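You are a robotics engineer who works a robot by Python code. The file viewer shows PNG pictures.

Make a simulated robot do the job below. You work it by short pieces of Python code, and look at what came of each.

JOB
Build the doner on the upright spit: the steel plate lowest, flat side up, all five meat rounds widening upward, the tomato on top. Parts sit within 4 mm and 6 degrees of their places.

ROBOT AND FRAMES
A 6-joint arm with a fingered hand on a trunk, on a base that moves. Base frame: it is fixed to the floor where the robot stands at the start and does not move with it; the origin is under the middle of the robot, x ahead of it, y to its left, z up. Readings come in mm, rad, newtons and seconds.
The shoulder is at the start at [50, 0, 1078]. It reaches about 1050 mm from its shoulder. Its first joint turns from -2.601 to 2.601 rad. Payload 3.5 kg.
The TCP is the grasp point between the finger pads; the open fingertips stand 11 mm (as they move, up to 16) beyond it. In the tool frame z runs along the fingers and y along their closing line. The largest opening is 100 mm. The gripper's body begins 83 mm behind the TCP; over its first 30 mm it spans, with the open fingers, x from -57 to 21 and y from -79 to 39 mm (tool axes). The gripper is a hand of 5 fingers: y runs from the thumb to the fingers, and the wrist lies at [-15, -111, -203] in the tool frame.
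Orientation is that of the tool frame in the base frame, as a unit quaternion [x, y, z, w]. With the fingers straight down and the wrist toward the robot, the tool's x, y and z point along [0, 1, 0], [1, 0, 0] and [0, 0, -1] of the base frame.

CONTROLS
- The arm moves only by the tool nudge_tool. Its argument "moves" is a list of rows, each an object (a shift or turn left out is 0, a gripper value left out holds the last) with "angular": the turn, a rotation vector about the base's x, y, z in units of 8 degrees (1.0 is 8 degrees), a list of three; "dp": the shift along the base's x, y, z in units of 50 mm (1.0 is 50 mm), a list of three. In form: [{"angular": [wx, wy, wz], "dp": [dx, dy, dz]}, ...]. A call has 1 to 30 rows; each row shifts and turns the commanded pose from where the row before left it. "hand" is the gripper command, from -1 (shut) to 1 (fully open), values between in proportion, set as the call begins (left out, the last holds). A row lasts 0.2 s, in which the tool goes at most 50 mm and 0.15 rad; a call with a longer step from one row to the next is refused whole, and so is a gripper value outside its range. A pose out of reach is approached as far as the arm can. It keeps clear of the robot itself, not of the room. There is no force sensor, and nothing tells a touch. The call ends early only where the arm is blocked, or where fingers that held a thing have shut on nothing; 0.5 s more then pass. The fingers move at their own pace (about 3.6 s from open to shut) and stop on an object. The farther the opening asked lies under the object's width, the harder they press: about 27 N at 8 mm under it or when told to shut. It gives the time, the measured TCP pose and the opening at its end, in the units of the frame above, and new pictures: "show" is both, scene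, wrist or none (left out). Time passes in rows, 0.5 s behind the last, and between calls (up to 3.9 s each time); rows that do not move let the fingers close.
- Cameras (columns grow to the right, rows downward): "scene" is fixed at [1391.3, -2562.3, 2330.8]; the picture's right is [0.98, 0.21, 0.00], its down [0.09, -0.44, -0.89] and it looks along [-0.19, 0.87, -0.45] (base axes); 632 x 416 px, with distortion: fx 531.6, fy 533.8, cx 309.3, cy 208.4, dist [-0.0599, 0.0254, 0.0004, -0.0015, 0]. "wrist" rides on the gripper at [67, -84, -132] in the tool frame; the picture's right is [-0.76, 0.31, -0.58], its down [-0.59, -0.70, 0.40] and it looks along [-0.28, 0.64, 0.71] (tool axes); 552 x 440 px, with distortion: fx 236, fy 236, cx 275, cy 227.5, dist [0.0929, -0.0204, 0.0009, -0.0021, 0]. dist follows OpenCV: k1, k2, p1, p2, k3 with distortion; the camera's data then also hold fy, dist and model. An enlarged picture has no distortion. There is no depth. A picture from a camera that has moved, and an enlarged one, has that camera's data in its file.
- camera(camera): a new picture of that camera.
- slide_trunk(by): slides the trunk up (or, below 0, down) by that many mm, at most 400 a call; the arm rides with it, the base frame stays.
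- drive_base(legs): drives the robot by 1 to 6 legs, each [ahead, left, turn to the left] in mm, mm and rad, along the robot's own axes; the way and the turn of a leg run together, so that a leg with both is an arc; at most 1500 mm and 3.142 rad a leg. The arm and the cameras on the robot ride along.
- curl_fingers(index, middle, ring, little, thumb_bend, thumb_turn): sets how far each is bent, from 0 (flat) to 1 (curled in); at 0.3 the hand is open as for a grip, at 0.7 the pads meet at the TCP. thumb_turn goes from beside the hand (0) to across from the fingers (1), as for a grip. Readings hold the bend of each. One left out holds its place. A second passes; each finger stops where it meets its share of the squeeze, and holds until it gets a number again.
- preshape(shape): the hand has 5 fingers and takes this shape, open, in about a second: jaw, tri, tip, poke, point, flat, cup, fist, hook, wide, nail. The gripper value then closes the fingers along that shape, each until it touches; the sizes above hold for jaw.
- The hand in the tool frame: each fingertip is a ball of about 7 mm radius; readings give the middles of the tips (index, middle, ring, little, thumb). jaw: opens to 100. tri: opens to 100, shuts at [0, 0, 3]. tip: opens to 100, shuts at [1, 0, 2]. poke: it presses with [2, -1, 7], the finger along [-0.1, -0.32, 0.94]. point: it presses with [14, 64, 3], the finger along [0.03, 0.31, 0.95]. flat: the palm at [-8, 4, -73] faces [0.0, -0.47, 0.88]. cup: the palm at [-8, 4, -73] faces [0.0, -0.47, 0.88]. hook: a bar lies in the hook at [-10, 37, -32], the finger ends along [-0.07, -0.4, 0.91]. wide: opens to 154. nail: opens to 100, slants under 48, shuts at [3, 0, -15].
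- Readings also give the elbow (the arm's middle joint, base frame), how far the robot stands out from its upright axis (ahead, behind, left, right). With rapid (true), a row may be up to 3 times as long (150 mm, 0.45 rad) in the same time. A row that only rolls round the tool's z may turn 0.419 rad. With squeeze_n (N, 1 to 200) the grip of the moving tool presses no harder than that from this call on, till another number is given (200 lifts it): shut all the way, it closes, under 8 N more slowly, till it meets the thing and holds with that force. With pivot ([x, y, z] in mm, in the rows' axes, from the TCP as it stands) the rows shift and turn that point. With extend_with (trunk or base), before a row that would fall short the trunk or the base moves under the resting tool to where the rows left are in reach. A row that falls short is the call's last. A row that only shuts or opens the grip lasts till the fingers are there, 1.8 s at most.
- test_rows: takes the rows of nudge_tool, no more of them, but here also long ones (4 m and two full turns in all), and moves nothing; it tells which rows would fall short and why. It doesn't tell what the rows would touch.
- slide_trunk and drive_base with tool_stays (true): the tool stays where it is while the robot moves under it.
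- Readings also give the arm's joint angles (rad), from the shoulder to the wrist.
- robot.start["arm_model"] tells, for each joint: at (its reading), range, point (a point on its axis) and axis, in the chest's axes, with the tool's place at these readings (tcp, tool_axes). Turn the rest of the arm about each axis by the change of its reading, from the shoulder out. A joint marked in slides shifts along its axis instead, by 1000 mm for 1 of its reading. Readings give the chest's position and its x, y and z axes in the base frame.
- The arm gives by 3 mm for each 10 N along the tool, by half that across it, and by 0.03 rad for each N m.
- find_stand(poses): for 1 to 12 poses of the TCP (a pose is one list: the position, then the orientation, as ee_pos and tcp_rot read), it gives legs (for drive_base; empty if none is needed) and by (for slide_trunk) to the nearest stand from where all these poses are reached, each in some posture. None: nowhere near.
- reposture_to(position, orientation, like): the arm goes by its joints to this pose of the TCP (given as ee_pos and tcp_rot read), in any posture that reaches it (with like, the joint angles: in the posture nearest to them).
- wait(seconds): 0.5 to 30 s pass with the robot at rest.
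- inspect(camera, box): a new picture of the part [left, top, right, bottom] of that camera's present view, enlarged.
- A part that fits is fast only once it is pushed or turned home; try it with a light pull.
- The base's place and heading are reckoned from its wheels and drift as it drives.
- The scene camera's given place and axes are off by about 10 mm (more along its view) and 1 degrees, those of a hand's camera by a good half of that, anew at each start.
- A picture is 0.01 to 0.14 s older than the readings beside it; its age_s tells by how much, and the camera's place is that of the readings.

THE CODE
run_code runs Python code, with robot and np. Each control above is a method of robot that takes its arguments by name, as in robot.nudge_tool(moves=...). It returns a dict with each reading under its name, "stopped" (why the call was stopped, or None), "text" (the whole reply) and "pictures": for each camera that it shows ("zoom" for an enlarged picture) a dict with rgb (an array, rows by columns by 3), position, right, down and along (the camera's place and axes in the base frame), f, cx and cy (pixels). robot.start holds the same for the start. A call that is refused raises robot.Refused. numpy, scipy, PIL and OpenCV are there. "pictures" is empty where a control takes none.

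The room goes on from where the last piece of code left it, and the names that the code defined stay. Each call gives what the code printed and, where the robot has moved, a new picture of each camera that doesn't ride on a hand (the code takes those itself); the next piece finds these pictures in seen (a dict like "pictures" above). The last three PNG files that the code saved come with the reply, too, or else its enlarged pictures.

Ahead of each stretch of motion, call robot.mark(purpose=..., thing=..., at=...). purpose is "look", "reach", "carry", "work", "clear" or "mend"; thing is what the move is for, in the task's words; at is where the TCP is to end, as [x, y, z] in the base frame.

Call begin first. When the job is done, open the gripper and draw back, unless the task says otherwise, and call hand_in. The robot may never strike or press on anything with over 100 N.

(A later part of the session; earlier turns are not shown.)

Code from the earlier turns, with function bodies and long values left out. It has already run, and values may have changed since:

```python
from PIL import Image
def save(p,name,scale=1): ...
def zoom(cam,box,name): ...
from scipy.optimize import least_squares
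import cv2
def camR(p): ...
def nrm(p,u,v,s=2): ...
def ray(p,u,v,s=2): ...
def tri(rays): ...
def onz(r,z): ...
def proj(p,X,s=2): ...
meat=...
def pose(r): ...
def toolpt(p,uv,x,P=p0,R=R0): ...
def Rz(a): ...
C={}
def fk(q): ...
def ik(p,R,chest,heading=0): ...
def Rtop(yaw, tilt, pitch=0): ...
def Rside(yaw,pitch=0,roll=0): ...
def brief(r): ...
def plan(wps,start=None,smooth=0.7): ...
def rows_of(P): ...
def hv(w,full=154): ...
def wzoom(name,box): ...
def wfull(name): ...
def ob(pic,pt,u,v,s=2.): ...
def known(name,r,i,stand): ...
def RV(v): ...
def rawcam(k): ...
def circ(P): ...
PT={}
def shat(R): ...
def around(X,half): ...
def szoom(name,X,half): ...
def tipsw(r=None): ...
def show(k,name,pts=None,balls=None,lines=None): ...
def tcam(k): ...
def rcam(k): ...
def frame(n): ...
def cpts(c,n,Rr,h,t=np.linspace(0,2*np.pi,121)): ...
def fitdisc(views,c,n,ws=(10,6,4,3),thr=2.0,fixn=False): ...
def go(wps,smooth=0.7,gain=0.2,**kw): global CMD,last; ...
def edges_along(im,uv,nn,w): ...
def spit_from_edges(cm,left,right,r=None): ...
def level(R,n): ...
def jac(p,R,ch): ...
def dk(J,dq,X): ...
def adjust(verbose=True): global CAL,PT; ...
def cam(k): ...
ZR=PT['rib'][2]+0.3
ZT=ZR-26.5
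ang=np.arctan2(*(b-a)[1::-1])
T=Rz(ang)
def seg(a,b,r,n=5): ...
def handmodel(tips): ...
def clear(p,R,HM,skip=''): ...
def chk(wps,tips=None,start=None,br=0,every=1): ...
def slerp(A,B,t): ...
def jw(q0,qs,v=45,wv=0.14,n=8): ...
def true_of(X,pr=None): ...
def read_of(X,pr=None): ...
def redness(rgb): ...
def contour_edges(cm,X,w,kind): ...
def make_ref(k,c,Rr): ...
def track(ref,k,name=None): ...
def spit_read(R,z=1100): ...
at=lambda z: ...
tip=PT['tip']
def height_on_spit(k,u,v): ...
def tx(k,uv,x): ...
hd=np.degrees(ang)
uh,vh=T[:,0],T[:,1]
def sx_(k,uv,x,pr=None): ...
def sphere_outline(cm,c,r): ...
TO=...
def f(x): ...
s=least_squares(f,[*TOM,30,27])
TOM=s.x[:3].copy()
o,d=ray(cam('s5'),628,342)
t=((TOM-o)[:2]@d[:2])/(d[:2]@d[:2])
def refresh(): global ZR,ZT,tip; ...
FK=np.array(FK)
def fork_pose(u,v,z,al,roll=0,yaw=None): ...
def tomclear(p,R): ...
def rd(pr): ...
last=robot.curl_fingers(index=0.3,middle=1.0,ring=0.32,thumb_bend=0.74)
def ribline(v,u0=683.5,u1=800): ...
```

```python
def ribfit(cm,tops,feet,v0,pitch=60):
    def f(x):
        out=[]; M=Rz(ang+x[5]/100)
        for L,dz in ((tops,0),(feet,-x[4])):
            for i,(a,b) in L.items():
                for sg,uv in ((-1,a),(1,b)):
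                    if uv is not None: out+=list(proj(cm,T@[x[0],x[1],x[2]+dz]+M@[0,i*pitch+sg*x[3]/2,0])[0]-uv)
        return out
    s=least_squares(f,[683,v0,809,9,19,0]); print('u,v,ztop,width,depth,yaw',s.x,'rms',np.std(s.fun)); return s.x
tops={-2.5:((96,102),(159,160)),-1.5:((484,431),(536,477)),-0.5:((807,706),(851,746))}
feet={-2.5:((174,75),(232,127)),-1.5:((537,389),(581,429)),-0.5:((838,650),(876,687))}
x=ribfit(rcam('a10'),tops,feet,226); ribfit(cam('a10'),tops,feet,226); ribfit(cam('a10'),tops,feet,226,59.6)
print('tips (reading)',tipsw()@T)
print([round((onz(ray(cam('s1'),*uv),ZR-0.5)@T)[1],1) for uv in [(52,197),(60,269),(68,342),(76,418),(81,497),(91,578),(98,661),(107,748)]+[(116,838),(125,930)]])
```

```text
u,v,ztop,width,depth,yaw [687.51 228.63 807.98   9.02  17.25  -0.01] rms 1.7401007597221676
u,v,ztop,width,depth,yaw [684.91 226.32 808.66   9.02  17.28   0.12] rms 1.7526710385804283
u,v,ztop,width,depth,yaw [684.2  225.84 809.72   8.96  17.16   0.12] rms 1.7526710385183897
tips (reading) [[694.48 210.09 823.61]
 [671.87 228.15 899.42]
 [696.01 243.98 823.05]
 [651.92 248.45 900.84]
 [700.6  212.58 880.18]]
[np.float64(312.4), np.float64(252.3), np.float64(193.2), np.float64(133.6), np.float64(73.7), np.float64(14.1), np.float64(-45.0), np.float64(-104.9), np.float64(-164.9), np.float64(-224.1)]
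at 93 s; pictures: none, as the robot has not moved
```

```python
MID=np.array([-10.5,54.8,-0.2])
def fork_pose(u,v,z,al,roll=0,yaw=None):
    R=Rside(hd if yaw is None else yaw,al,roll); return T@[u,v,z]-R@MID,R
CMD=pose(last)
r=go([(*fork_pose(700,228.4,800,1),12),(*fork_pose(715,228.4,800,-1),8),(*fork_pose(741,228.4,800,-8),7)],smooth=0.5)
print(tipsw()@T)
szoom('g26',T@[715,215,820],22); show('g26','a.png',[PT['A2']],true_of(tipsw()),[sphere_outline(cam('g26'),TOM,30)])
wzoom('a11',around(read_of(PT['A2'])-25*uh,130)); show('a11','b.png',[PT['A2']],true_of(tipsw()))
```

```text
9 rows; off [-5.05  0.96  1.01] [-0.24  1.35  0.4 ]
t 95.7 stopped None pos [635.2, 420.1, 855.3] rot [-0.534, 0.396, -0.443, 0.601] w 41.8 
 bend [0.3, 0.98, 0.31, 1.0, 0.75, 1.0] tips [[5.9, 55.6, -0.4], [-9.3, -19.2, -42.2], [-27.0, 57.4, -0.5], [-31.8, -19.2, -55.1], [2.5, -1.1, -0.4]] 
 q [-1.028, 1.36, 0.0, 0.161, -1.011, -0.74, -1.848] chest [52.2, -167.0, 1078.2]
[[735.07 214.57 800.01]
 [684.8  229.22 869.52]
 [734.95 247.47 798.3 ]
 [671.83 251.63 868.1 ]
 [728.5  217.76 856.34]]
at 96 s; pictures: scene, a.png, b.png
```

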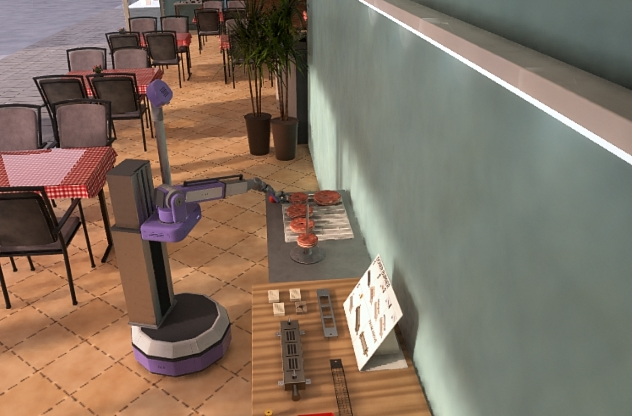

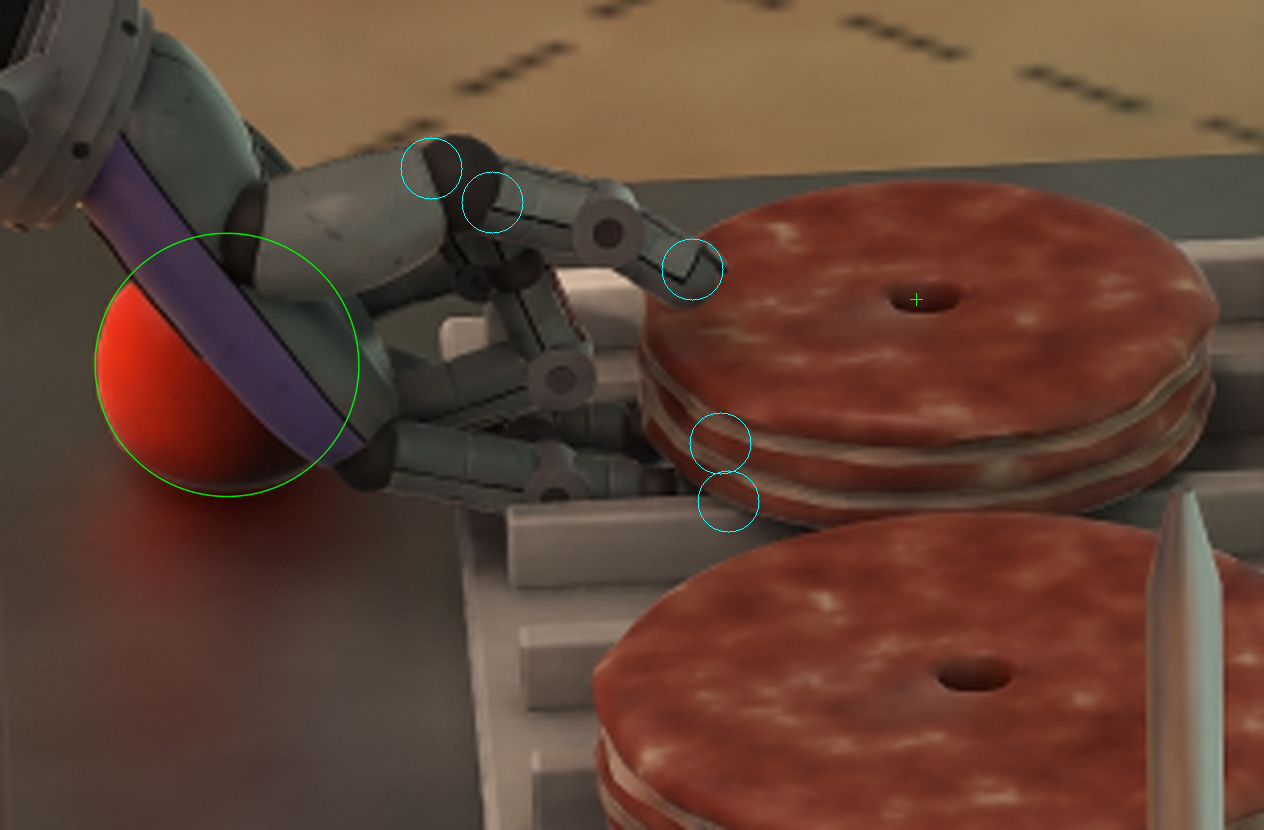

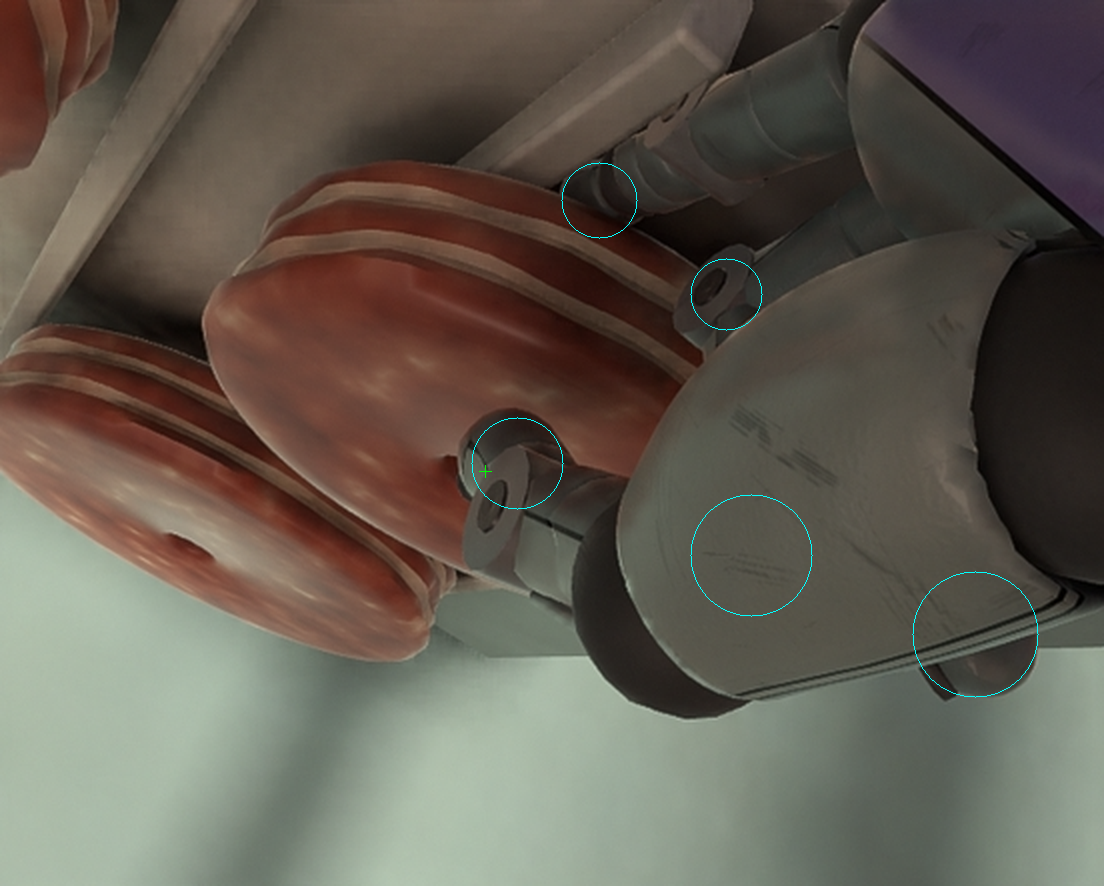

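```python
print(onz(ray(rcam('a11'),679,31),808.2)@T,onz(ray(rcam('a11'),727,73),808.2)@T)
print('rib end now',onz(ray(cam('g26'),507,513),ZR)@T,'before',onz(ray(cam('g25'),650,566),ZR)@T)
print('A',onz(ray(cam('g26'),924,297),PT['A2'][2])@T,PT['A2']@T)
for al in (-8,-10,-12,-14): print(al,[tomclear(*fork_pose(u,227,800,al)) for u in (733,738,743,748,753)])
```

```text
[686.17 194.78 808.2 ] [685.99 204.07 808.2 ]
rib end now [682.92 192.45 809.01] before [682.85 194.53 809.01]
A [779.18 234.08 837.82] [777.35 233.34 837.82]
-8 [3.8, 6.5, 9.6, 12.9, 16.5]
-10 [1.1, 3.9, 7.0, 10.4, 14.1]
-12 [-1.5, 1.3, 4.5, 8.0, 11.5]
-14 [-3.9, -1.0, 2.2, 5.6, 8.9]
at 96 s; pictures: none, as the robot has not moved
```

```python
CMD=fork_pose(741,228.4,800,-8)
r=go([(*fork_pose(747,227.2,800.3,-11),5),(*fork_pose(756,227.2,800.5,-14),5)],smooth=0.5,gain=0)
print(tipsw()@T)
szoom('g27',T@[715,215,820],22); show('g27','a.png',[PT['A2']],true_of(tipsw()),[sphere_outline(cam('g27'),TOM,30)])
wzoom('a12',around(read_of(PT['A2'])-15*uh,130)); show('a12','b.png',[PT['A2']],true_of(tipsw()))
```

```text
4 rows; off [-7.57  0.32  2.58] [-0.39  2.16  0.42]
t 97.0 stopped None pos [642.0, 421.0, 856.3] rot [-0.506, 0.376, -0.46, 0.625] w 41.8 
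 bend [0.3, 0.98, 0.31, 1.0, 0.75, 1.0] tips [[5.5, 56.1, -0.9], [-9.3, -19.2, -42.2], [-26.7, 56.9, 0.0], [-31.8, -19.2, -55.1], [2.5, -1.1, -0.4]] 
 q [-1.026, 1.328, 0.0, 0.166, -1.176, -0.709, -1.705] chest [51.8, -166.7, 1078.1]
[[746.43 214.   801.18]
 [690.47 228.1  866.49]
 [747.24 246.21 800.73]
 [677.68 250.52 863.95]
 [735.18 216.67 857.28]]
at 97 s; pictures: scene, a.png, b.png
```

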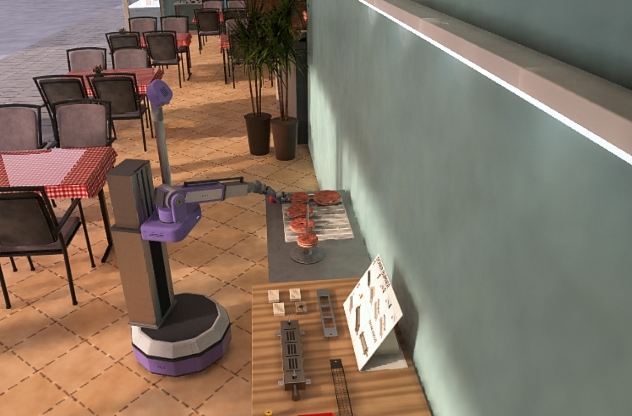

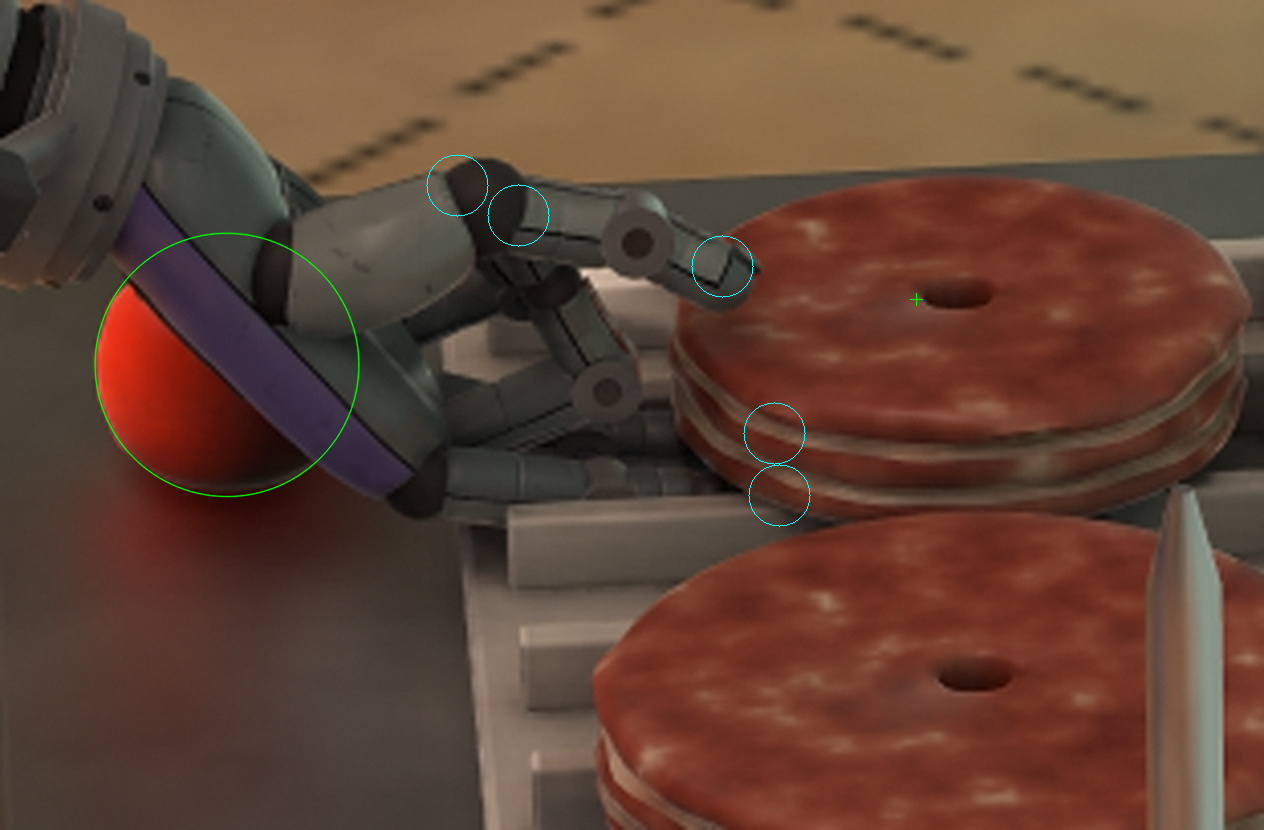

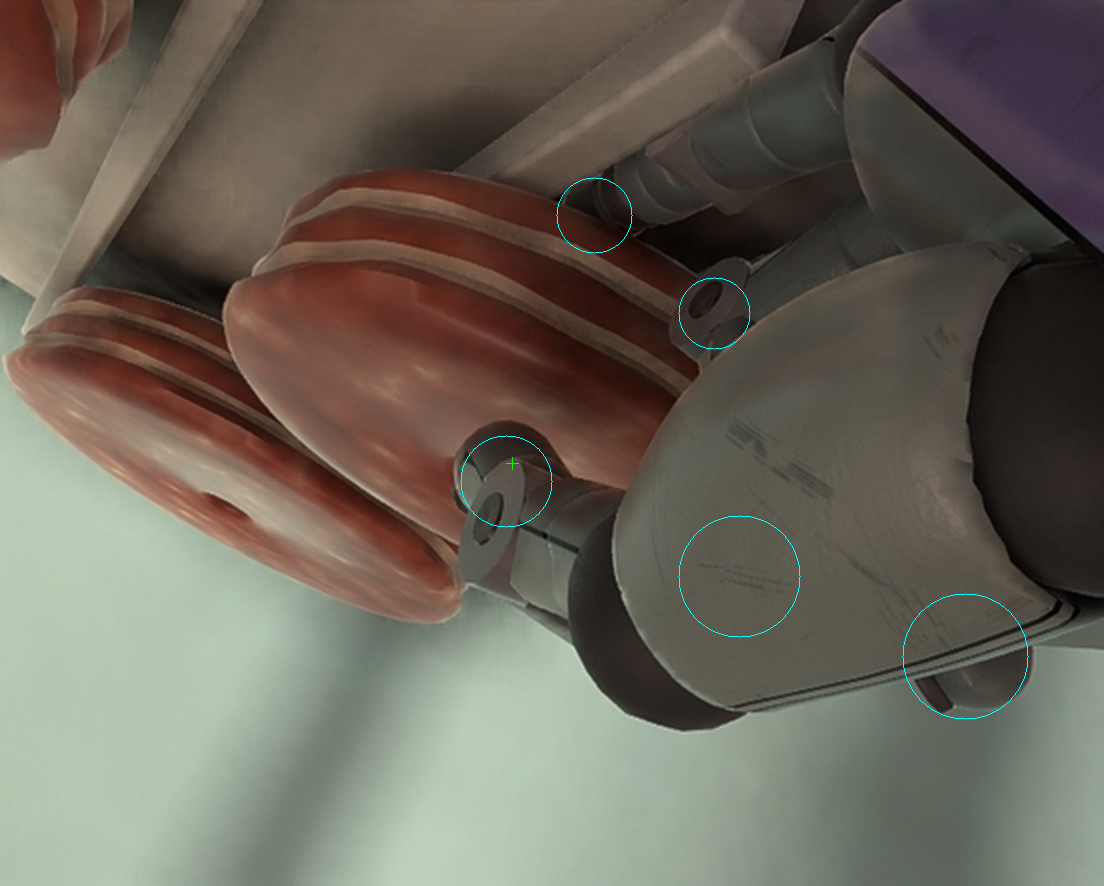

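```python
r=go([(*fork_pose(749,228.5,808,-9),5)],smooth=0.5,gain=0)
print(tipsw()@T)
szoom('g28',T@[735,215,820],22); show('g28','a.png',[PT['A2']],true_of(tipsw()))
last=robot.curl_fingers(index=0.39,ring=0.41,thumb_bend=0.67); brief(last); print(tipsw()@T)
szoom('g29',T@[735,215,820],22); show('g29','b.png',[PT['A2']],true_of(tipsw()))
wzoom('a13',around(read_of(PT['A2'])-15*uh,130)); show('a13','c.png',None,true_of(tipsw()))
```

```text
4 rows; off [ 0.92  0.94 -0.36] [0.14 0.2  0.31]
t 98.4 stopped None pos [647.9, 422.2, 861.8] rot [-0.522, 0.388, -0.451, 0.611] w 44.6 
 bend [0.28, 0.98, 0.3, 1.0, 0.75, 1.0] tips [[5.9, 59.3, -1.2], [-9.3, -19.2, -42.2], [-26.6, 58.2, -1.1], [-31.8, -19.2, -55.1], [2.5, -1.1, -0.4]] 
 q [-1.019, 1.358, 0.0, 0.166, -1.07, -0.726, -1.806] chest [53.5, -164.1, 1077.6]
[[749.73 212.97 803.  ]
 [697.07 227.65 874.31]
 [749.49 245.47 804.21]
 [684.21 250.09 872.41]
 [741.22 216.13 862.82]]
t 99.3 stopped None pos [648.3, 421.7, 862.2] rot [-0.522, 0.386, -0.451, 0.612] w 49.7 
 bend [0.33, 1.0, 0.32, 1.0, 0.67, 1.0] tips [[7.1, 52.5, 1.3], [-10.2, -20.1, -44.8], [-28.9, 57.0, 0.5], [-31.8, -19.2, -55.1], [1.2, -12.4, 3.2]] 
 q [-1.018, 1.358, 0.0, 0.166, -1.07, -0.724, -1.808] chest [53.5, -164.5, 1077.6]
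[[751.57 211.1  810.54]
 [694.53 227.82 875.05]
 [751.19 247.11 806.03]
 [684.32 249.34 872.59]
 [743.24 216.83 874.95]]
at 99 s; pictures: scene, a.png, b.png, c.png
```

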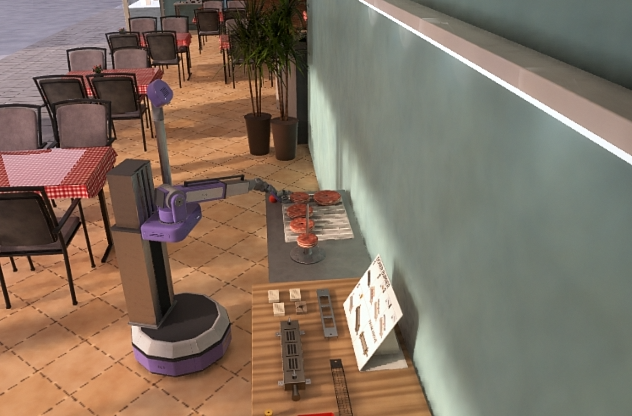

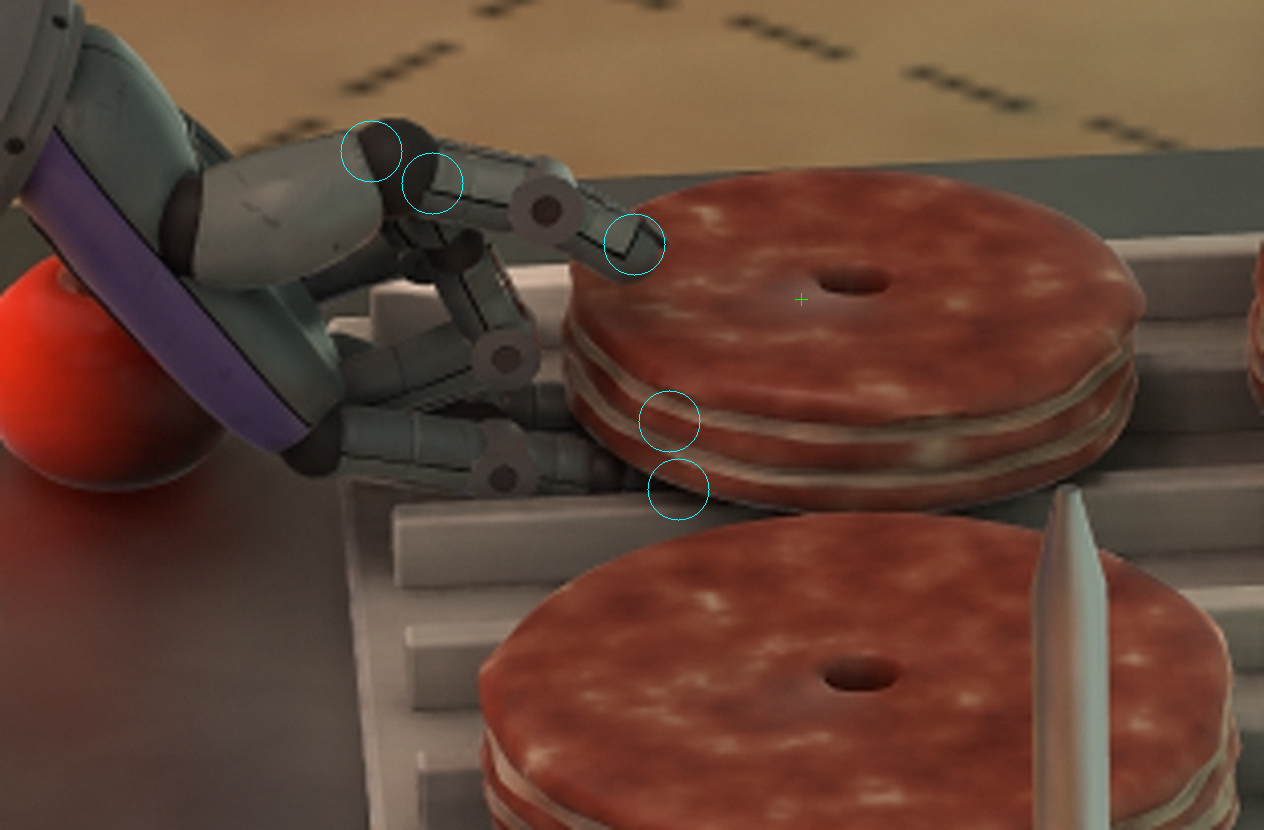

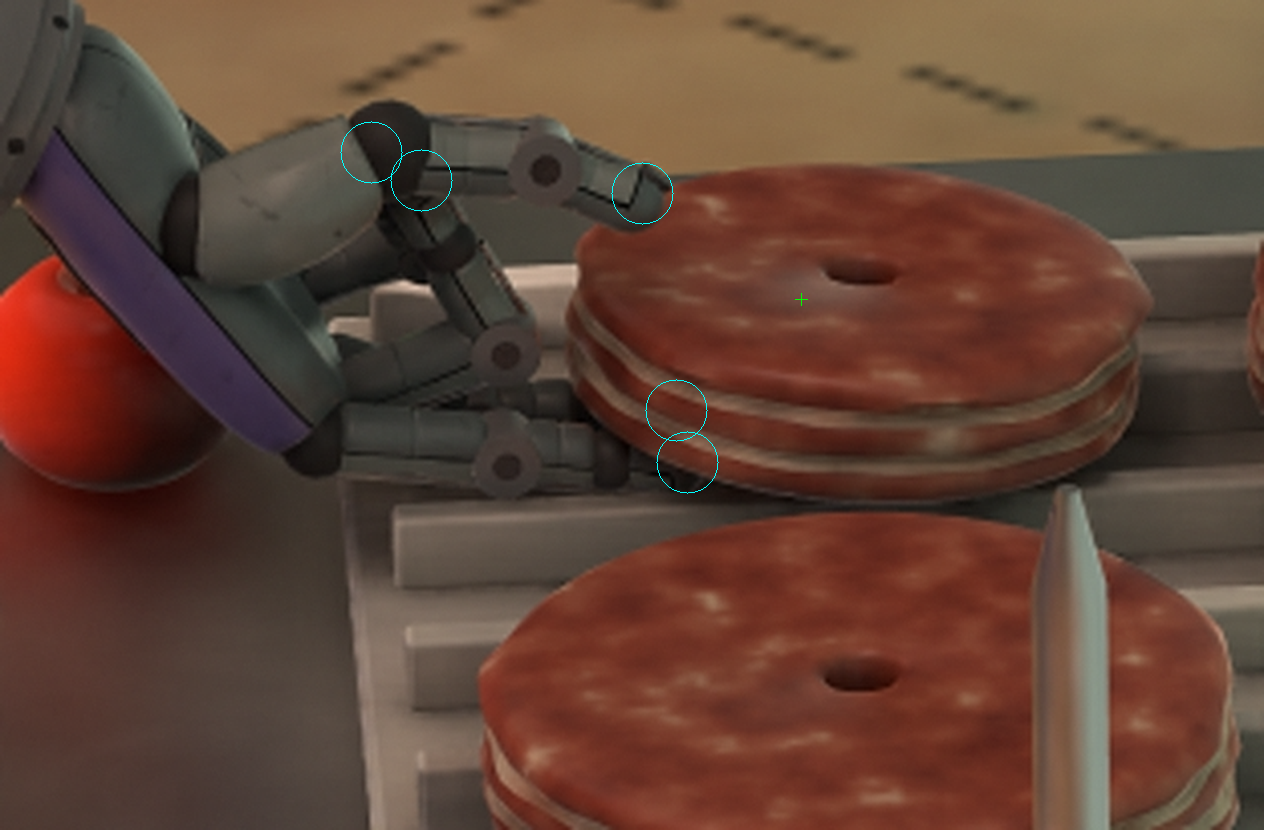

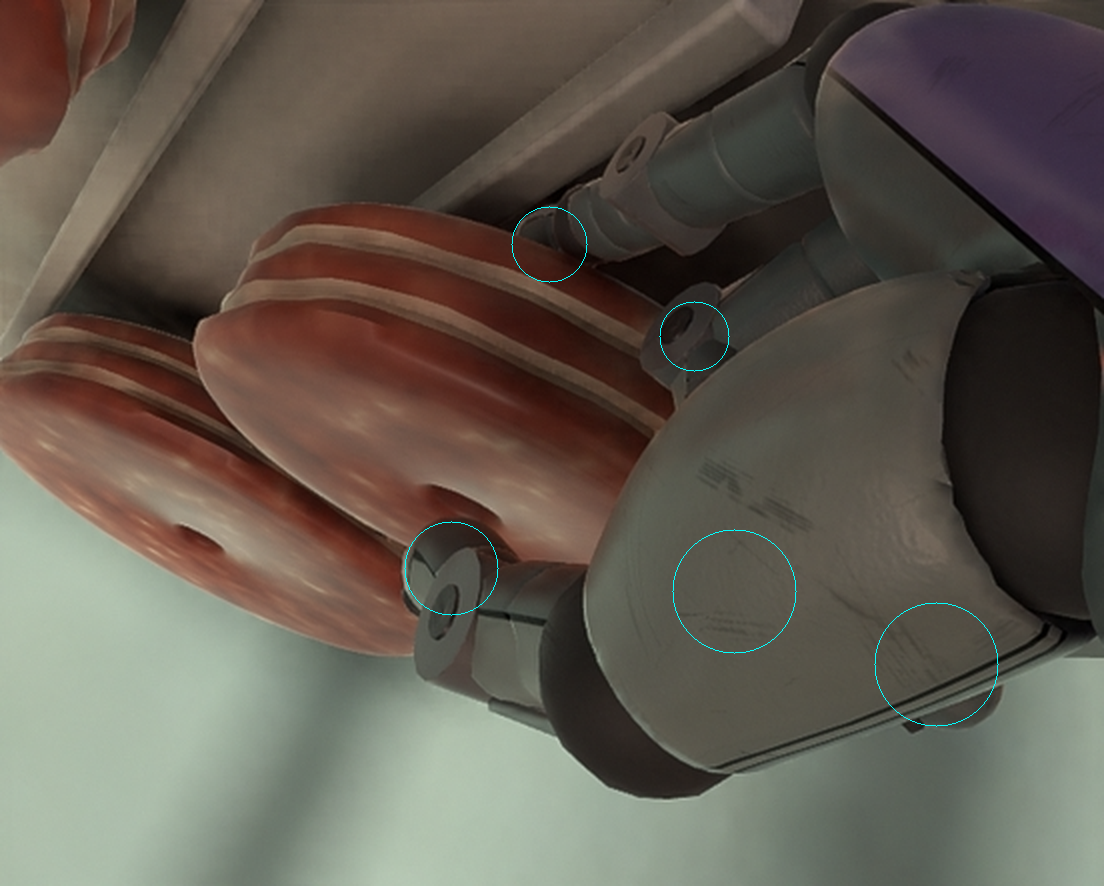

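```python
r=go([(*fork_pose(749,228.5,806,-3),5,0.06)],smooth=0.5,gain=0)
last=robot.curl_fingers(index=0.42,ring=0.44); brief(last); print(tipsw()@T)
szoom('g30',T@[745,215,820],22); show('g30','b.png',None,true_of(tipsw()))
wzoom('a14',around(read_of(PT['A2'])-15*uh,130)); show('a14','c.png',None,true_of(tipsw()))
```

```text
4 rows; off [-0.65  2.    0.66] [-0.08 -0.14  0.46]
t 100.4 stopped None pos [651.8, 424.9, 861.4] rot [-0.554, 0.408, -0.432, 0.584] w 49.7 
 bend [0.33, 1.0, 0.32, 1.0, 0.67, 1.0] tips [[7.1, 52.5, 1.3], [-10.2, -20.1, -44.8], [-29.8, 55.0, -0.8], [-31.8, -19.2, -55.1], [0.5, -12.1, 3.1]] 
 q [-1.004, 1.391, 0.0, 0.173, -0.892, -0.763, -1.97] chest [53.5, -164.3, 1077.6]
t 101.4 stopped None pos [651.4, 424.9, 861.1] rot [-0.553, 0.408, -0.431, 0.584] w 43.0 
 bend [0.39, 1.0, 0.37, 1.0, 0.67, 1.0] tips [[7.9, 45.7, 3.4], [-10.2, -20.1, -44.8], [-28.5, 48.7, 1.3], [-31.8, -19.2, -55.1], [0.5, -12.1, 3.1]] 
 q [-1.004, 1.391, 0.0, 0.173, -0.888, -0.763, -1.97] chest [53.6, -164.3, 1077.6]
[[751.86 212.36 815.65]
 [699.98 230.03 878.72]
 [749.62 248.74 812.54]
 [689.57 251.54 877.26]
 [748.34 219.74 873.35]]
at 101 s; pictures: scene, b.png, c.png
```

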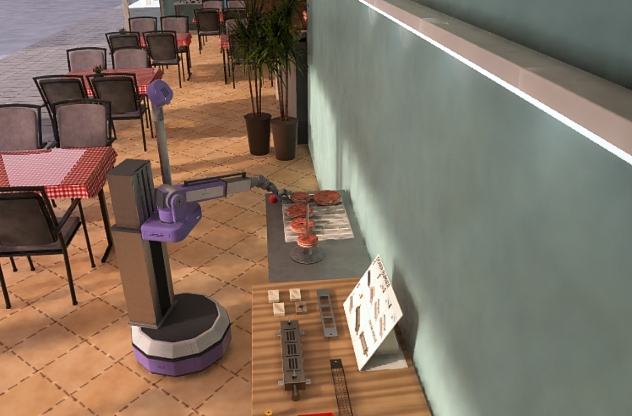

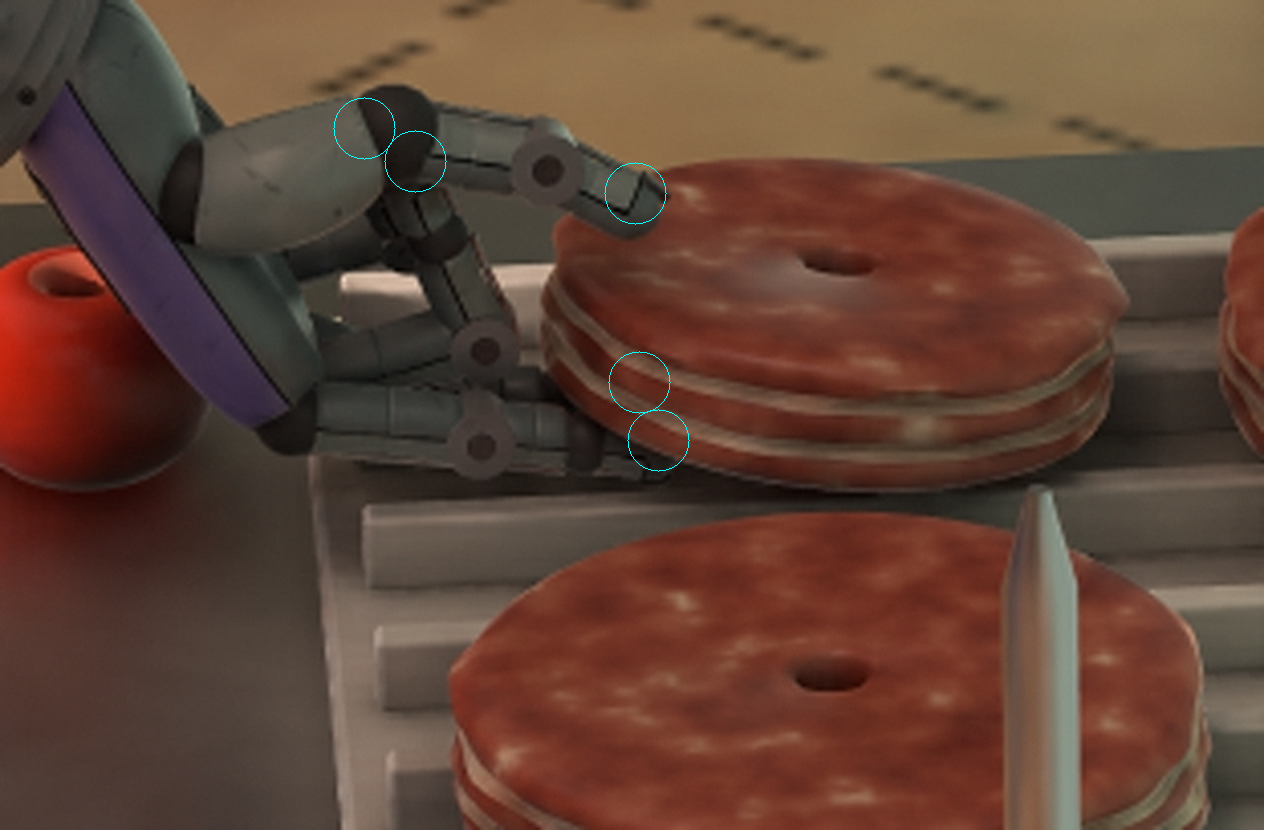

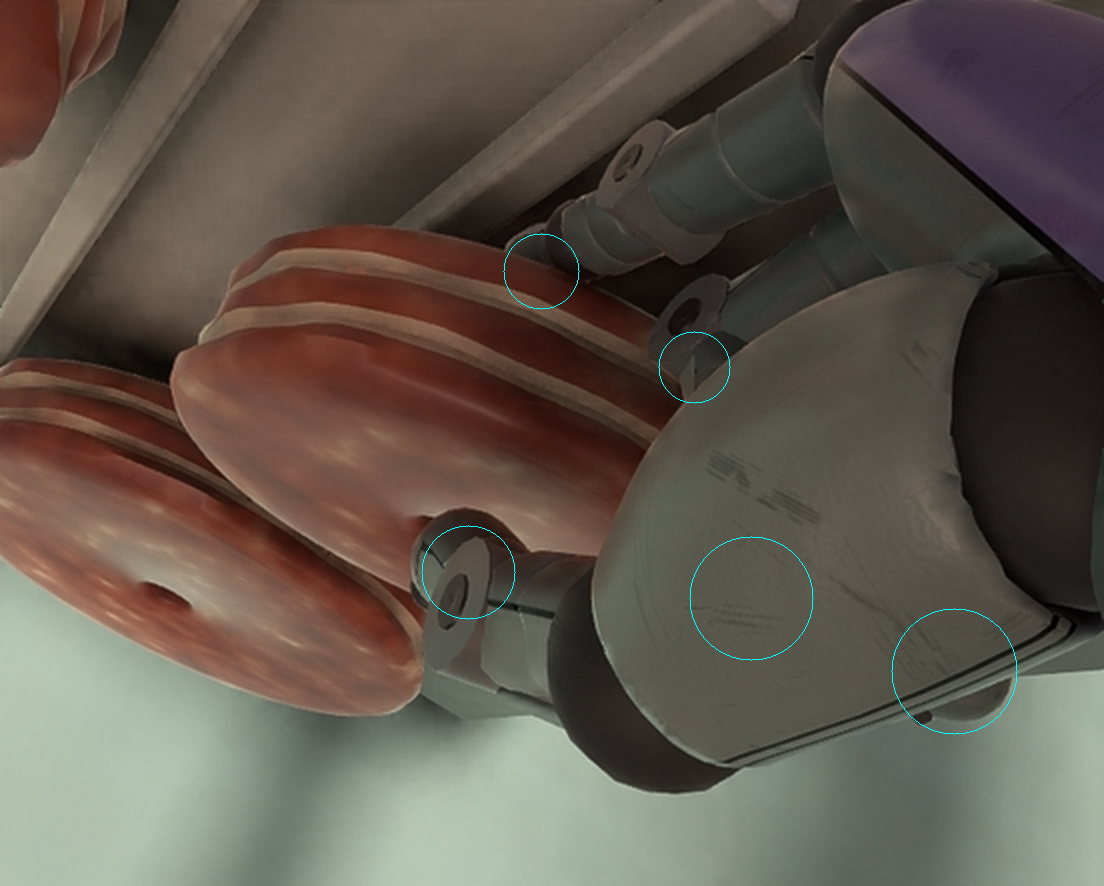

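```python
last=robot.curl_fingers(index=0.5,thumb_bend=0.92); brief(last); print(tipsw()@T)
szoom('g31',T@[745,215,820],22); show('g31','a.png',None,true_of(tipsw()))
robot.mark(purpose='carry',thing='second meat round',at=[815,-110,945])
r=go([(*fork_pose(749,228.5,824,-11),7,0.06)],smooth=0.6,gain=0); print(tipsw()@T)
szoom('g32',T@[745,215,830],22); show('g32','b.png',None,true_of(tipsw()))
wzoom('a15',around(read_of(PT['A2'])-15*uh+[0,0,20],130)); show('a15','c.png',None,true_of(tipsw()))
```

```text
t 102.6 stopped None pos [651.7, 425.0, 861.1] rot [-0.555, 0.41, -0.43, 0.582] w 32.7 
 bend [0.31, 1.0, 0.37, 1.0, 0.79, 1.0] tips [[5.7, 54.6, 0.1], [-10.3, -17.1, -45.0], [-26.8, 48.8, -0.6], [-31.8, -19.2, -55.1], [4.7, 7.4, -7.3]] 
 q [-1.004, 1.393, 0.0, 0.173, -0.878, -0.766, -1.981] chest [53.6, -164.3, 1077.6]
[[748.95 214.54 806.57]
 [700.38 230.19 876.04]
 [747.74 247.04 812.32]
 [690.03 251.62 877.66]
 [739.31 215.48 853.36]]
6 rows; off [-0.08  0.68 -0.83] [0.03 0.45 0.32]
t 104.2 stopped None pos [645.1, 421.4, 877.0] rot [-0.513, 0.381, -0.457, 0.619] w 32.6 
 bend [0.3, 1.0, 0.37, 1.0, 0.83, 1.0] tips [[5.7, 56.8, -1.0], [-10.3, -17.1, -45.0], [-28.0, 49.3, 1.1], [-31.8, -19.2, -55.1], [6.2, 10.3, -7.6]] 
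 q [-1.025, 1.37, 0.0, 0.161, -1.101, -0.731, -1.789] chest [53.6, -163.9, 1077.6]
[[748.34 213.18 820.97]
 [691.43 228.68 885.58]
 [748.83 246.86 828.82]
 [680.99 250.12 885.85]
 [733.32 212.47 865.46]]
at 104 s; pictures: scene, a.png, b.png, c.png
```

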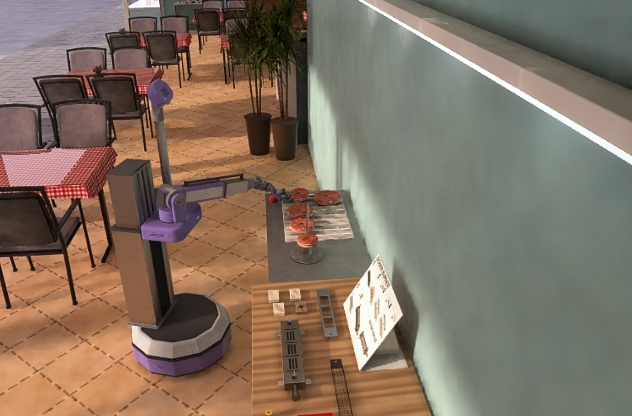

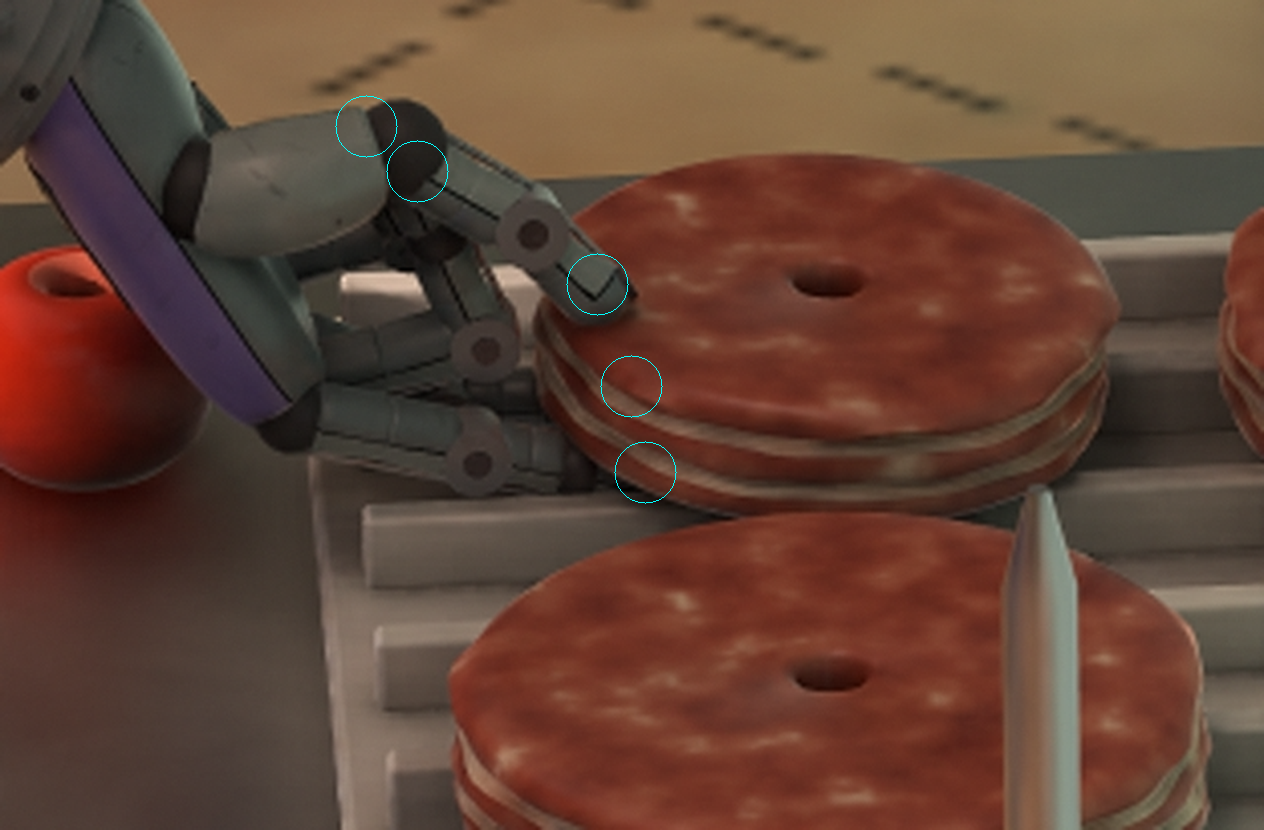

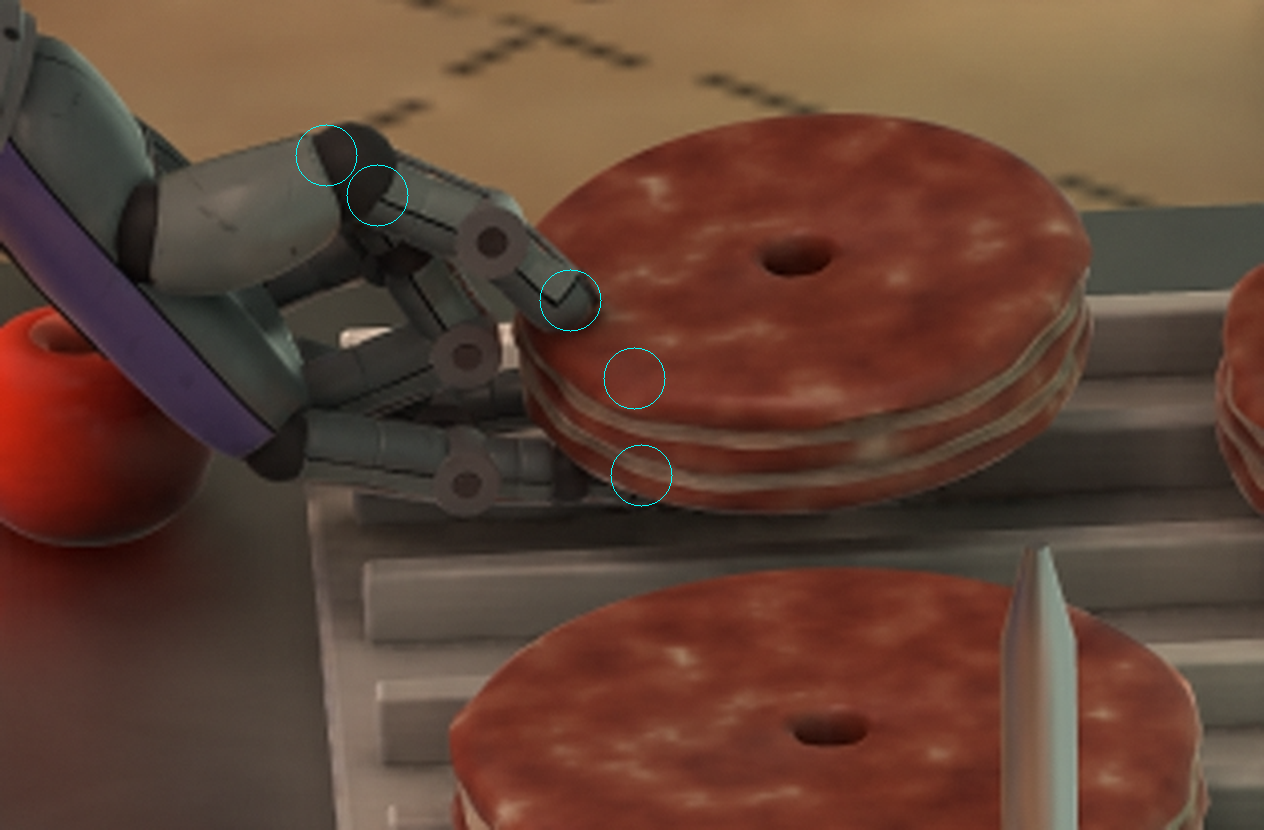

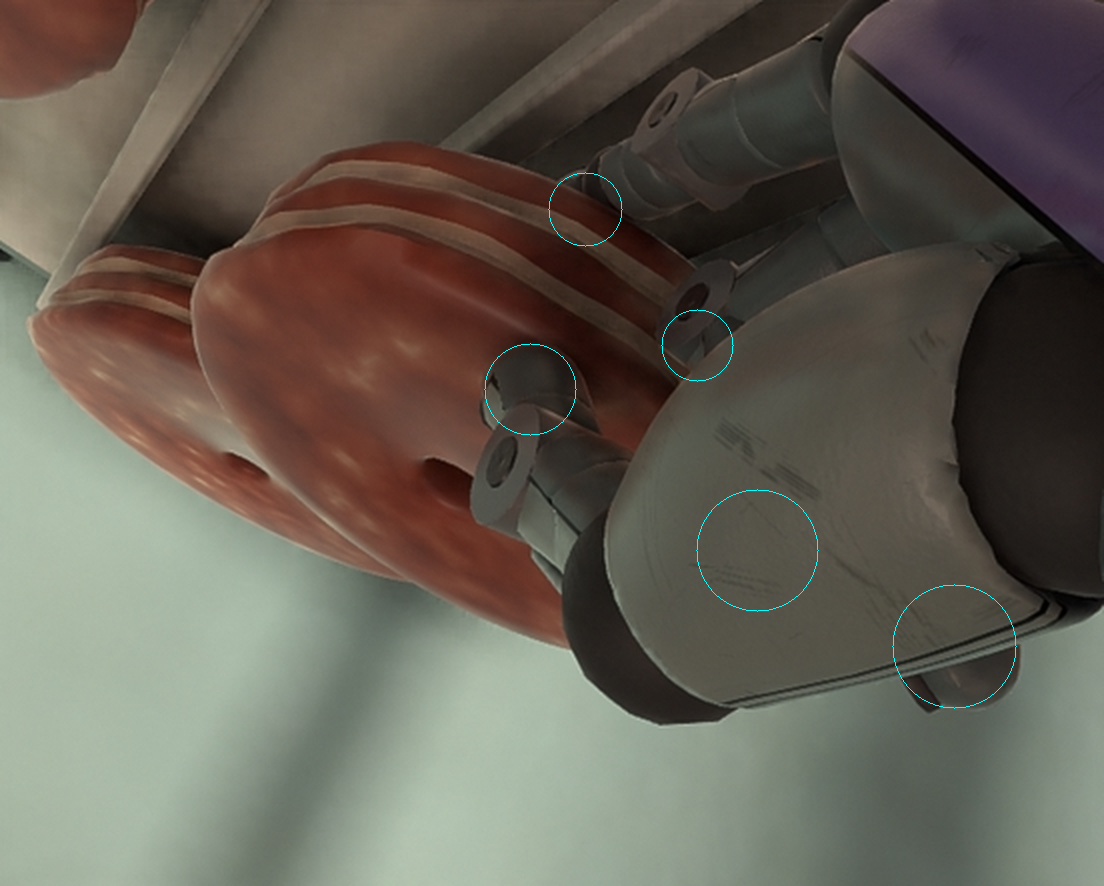

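```python
def sample_top(cm,c,Rm,Rr,step=1.0):
    g=np.arange(-Rr,Rr+.01,step); X,Y=np.meshgrid(g,g); P=c+X[...,None]*Rm[:,0]+Y[...,None]*Rm[:,1]
    uv=proj(cm,P.reshape(-1,3),1).reshape(*X.shape,2).astype(np.float32)
    if 'fl' not in cm: cm['fl']=cv2.GaussianBlur(cm['rgb'].astype(np.float32),(0,0),0.7)
    im=cv2.remap(cm['fl'],uv[...,0],uv[...,1],cv2.INTER_LINEAR,borderValue=0)
    rr=np.hypot(X,Y); m=(rr<Rr-7)&(rr>11)&((im[...,0]-im[...,1])/(im[...,0]+im[...,1]+12)>0.09)
    m=cv2.erode(m.astype(np.uint8),np.ones((3,3))).astype(np.float32)
    f=np.log(im[...,1]+8)-0.6*np.log(im[...,0]+8)
    nb=lambda s: cv2.GaussianBlur(f*m,(0,0),s)/(cv2.GaussianBlur(m,(0,0),s)+1e-4)
    return nb(1.0)-nb(5.),nb(2.5)-nb(9.),m,im
def ncc(a,b,l):
    m=a[2]*b[2]; x=a[l]*m; y=b[l]*m; return float((x*y).sum()/np.sqrt((x*x).sum()*(y*y).sum()+1e-9))
from scipy.optimize import minimize
def tex_pose(tpl,cm,c,Rm,Rr,yaws=(0,)):
    a,b,_=frame(c-cm['position'])
    def P(x): return c+x[0]*a+x[1]*b,RV(x[2:]/57.3)@Rm
    best=None
    for y in yaws:
        x=np.array([0,0,0,0,y],float); s=minimize(lambda x:-ncc(tpl,sample_top(cm,*P(x),Rr),1),x,method='Nelder-Mead',options=dict(initial_simplex=np.vstack([x,x+np.eye(5)*1.5]),xatol=0.1,fatol=1e-3))
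        if best is None or s.fun<best.fun: best=s
    x=best.x; s=minimize(lambda x:-ncc(tpl,sample_top(cm,*P(x),Rr),0),x,method='Nelder-Mead',options=dict(initial_simplex=np.vstack([x,x+np.eye(5)*.6]),xatol=0.02,fatol=1e-4))
    return *P(s.x),-s.fun
TPL={'A':sample_top(cam('g24'),PT['A2'],np.eye(3),64)}
for k in 'BCD': TPL[k]=sample_top(cam('s1' if k!='D' else 's2'),C[k],np.eye(3),{'B':88,'C':80,'D':72}[k])
c,Rm,q=tex_pose(TPL['A'],cam('a7'),PT['A2'],np.eye(3),64); print('check flat',c,57.3*Rm[:2,2],q)
h,e=tri([ray(cam('g32'),797,257),ray(cam('a15'),462,484)]); print(h@T,e)
R0_=RV(uh*0.1-vh*0.05)
for k in ('g32','a15'):
    c,Rm,q=tex_pose(TPL['A'],cam(k),h,R0_,64,(-8,0,8)); print(k,c@T,'normal u,v deg',57.3*(Rm[:,2]@T)[:2],'yaw',np.degrees(np.arctan2(Rm[1,0],Rm[0,0])),q)
    if k=='g32': Rm_s=Rm
    Image.fromarray(np.hstack([TPL['A'][3],sample_top(cam(k),c,Rm,64)[3]]).astype(np.uint8)).resize((1032,516)).save(k+'.png')
```

```text
check flat [679.96 444.3  838.09] [-0.72 -0.16] 0.9553561210632324
[783.21 228.23 865.09] [0.31, 0.31]
g32 [782.86 227.96 864.47] normal u,v deg [-4.27 -5.8 ] yaw -0.2853644588569526 0.9731923341751099
a15 [785.31 224.3  866.47] normal u,v deg [-3.94 -6.72] yaw 0.4745077315703125 0.8403846621513367
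at 104 s; pictures: g32.png, a15.png
```

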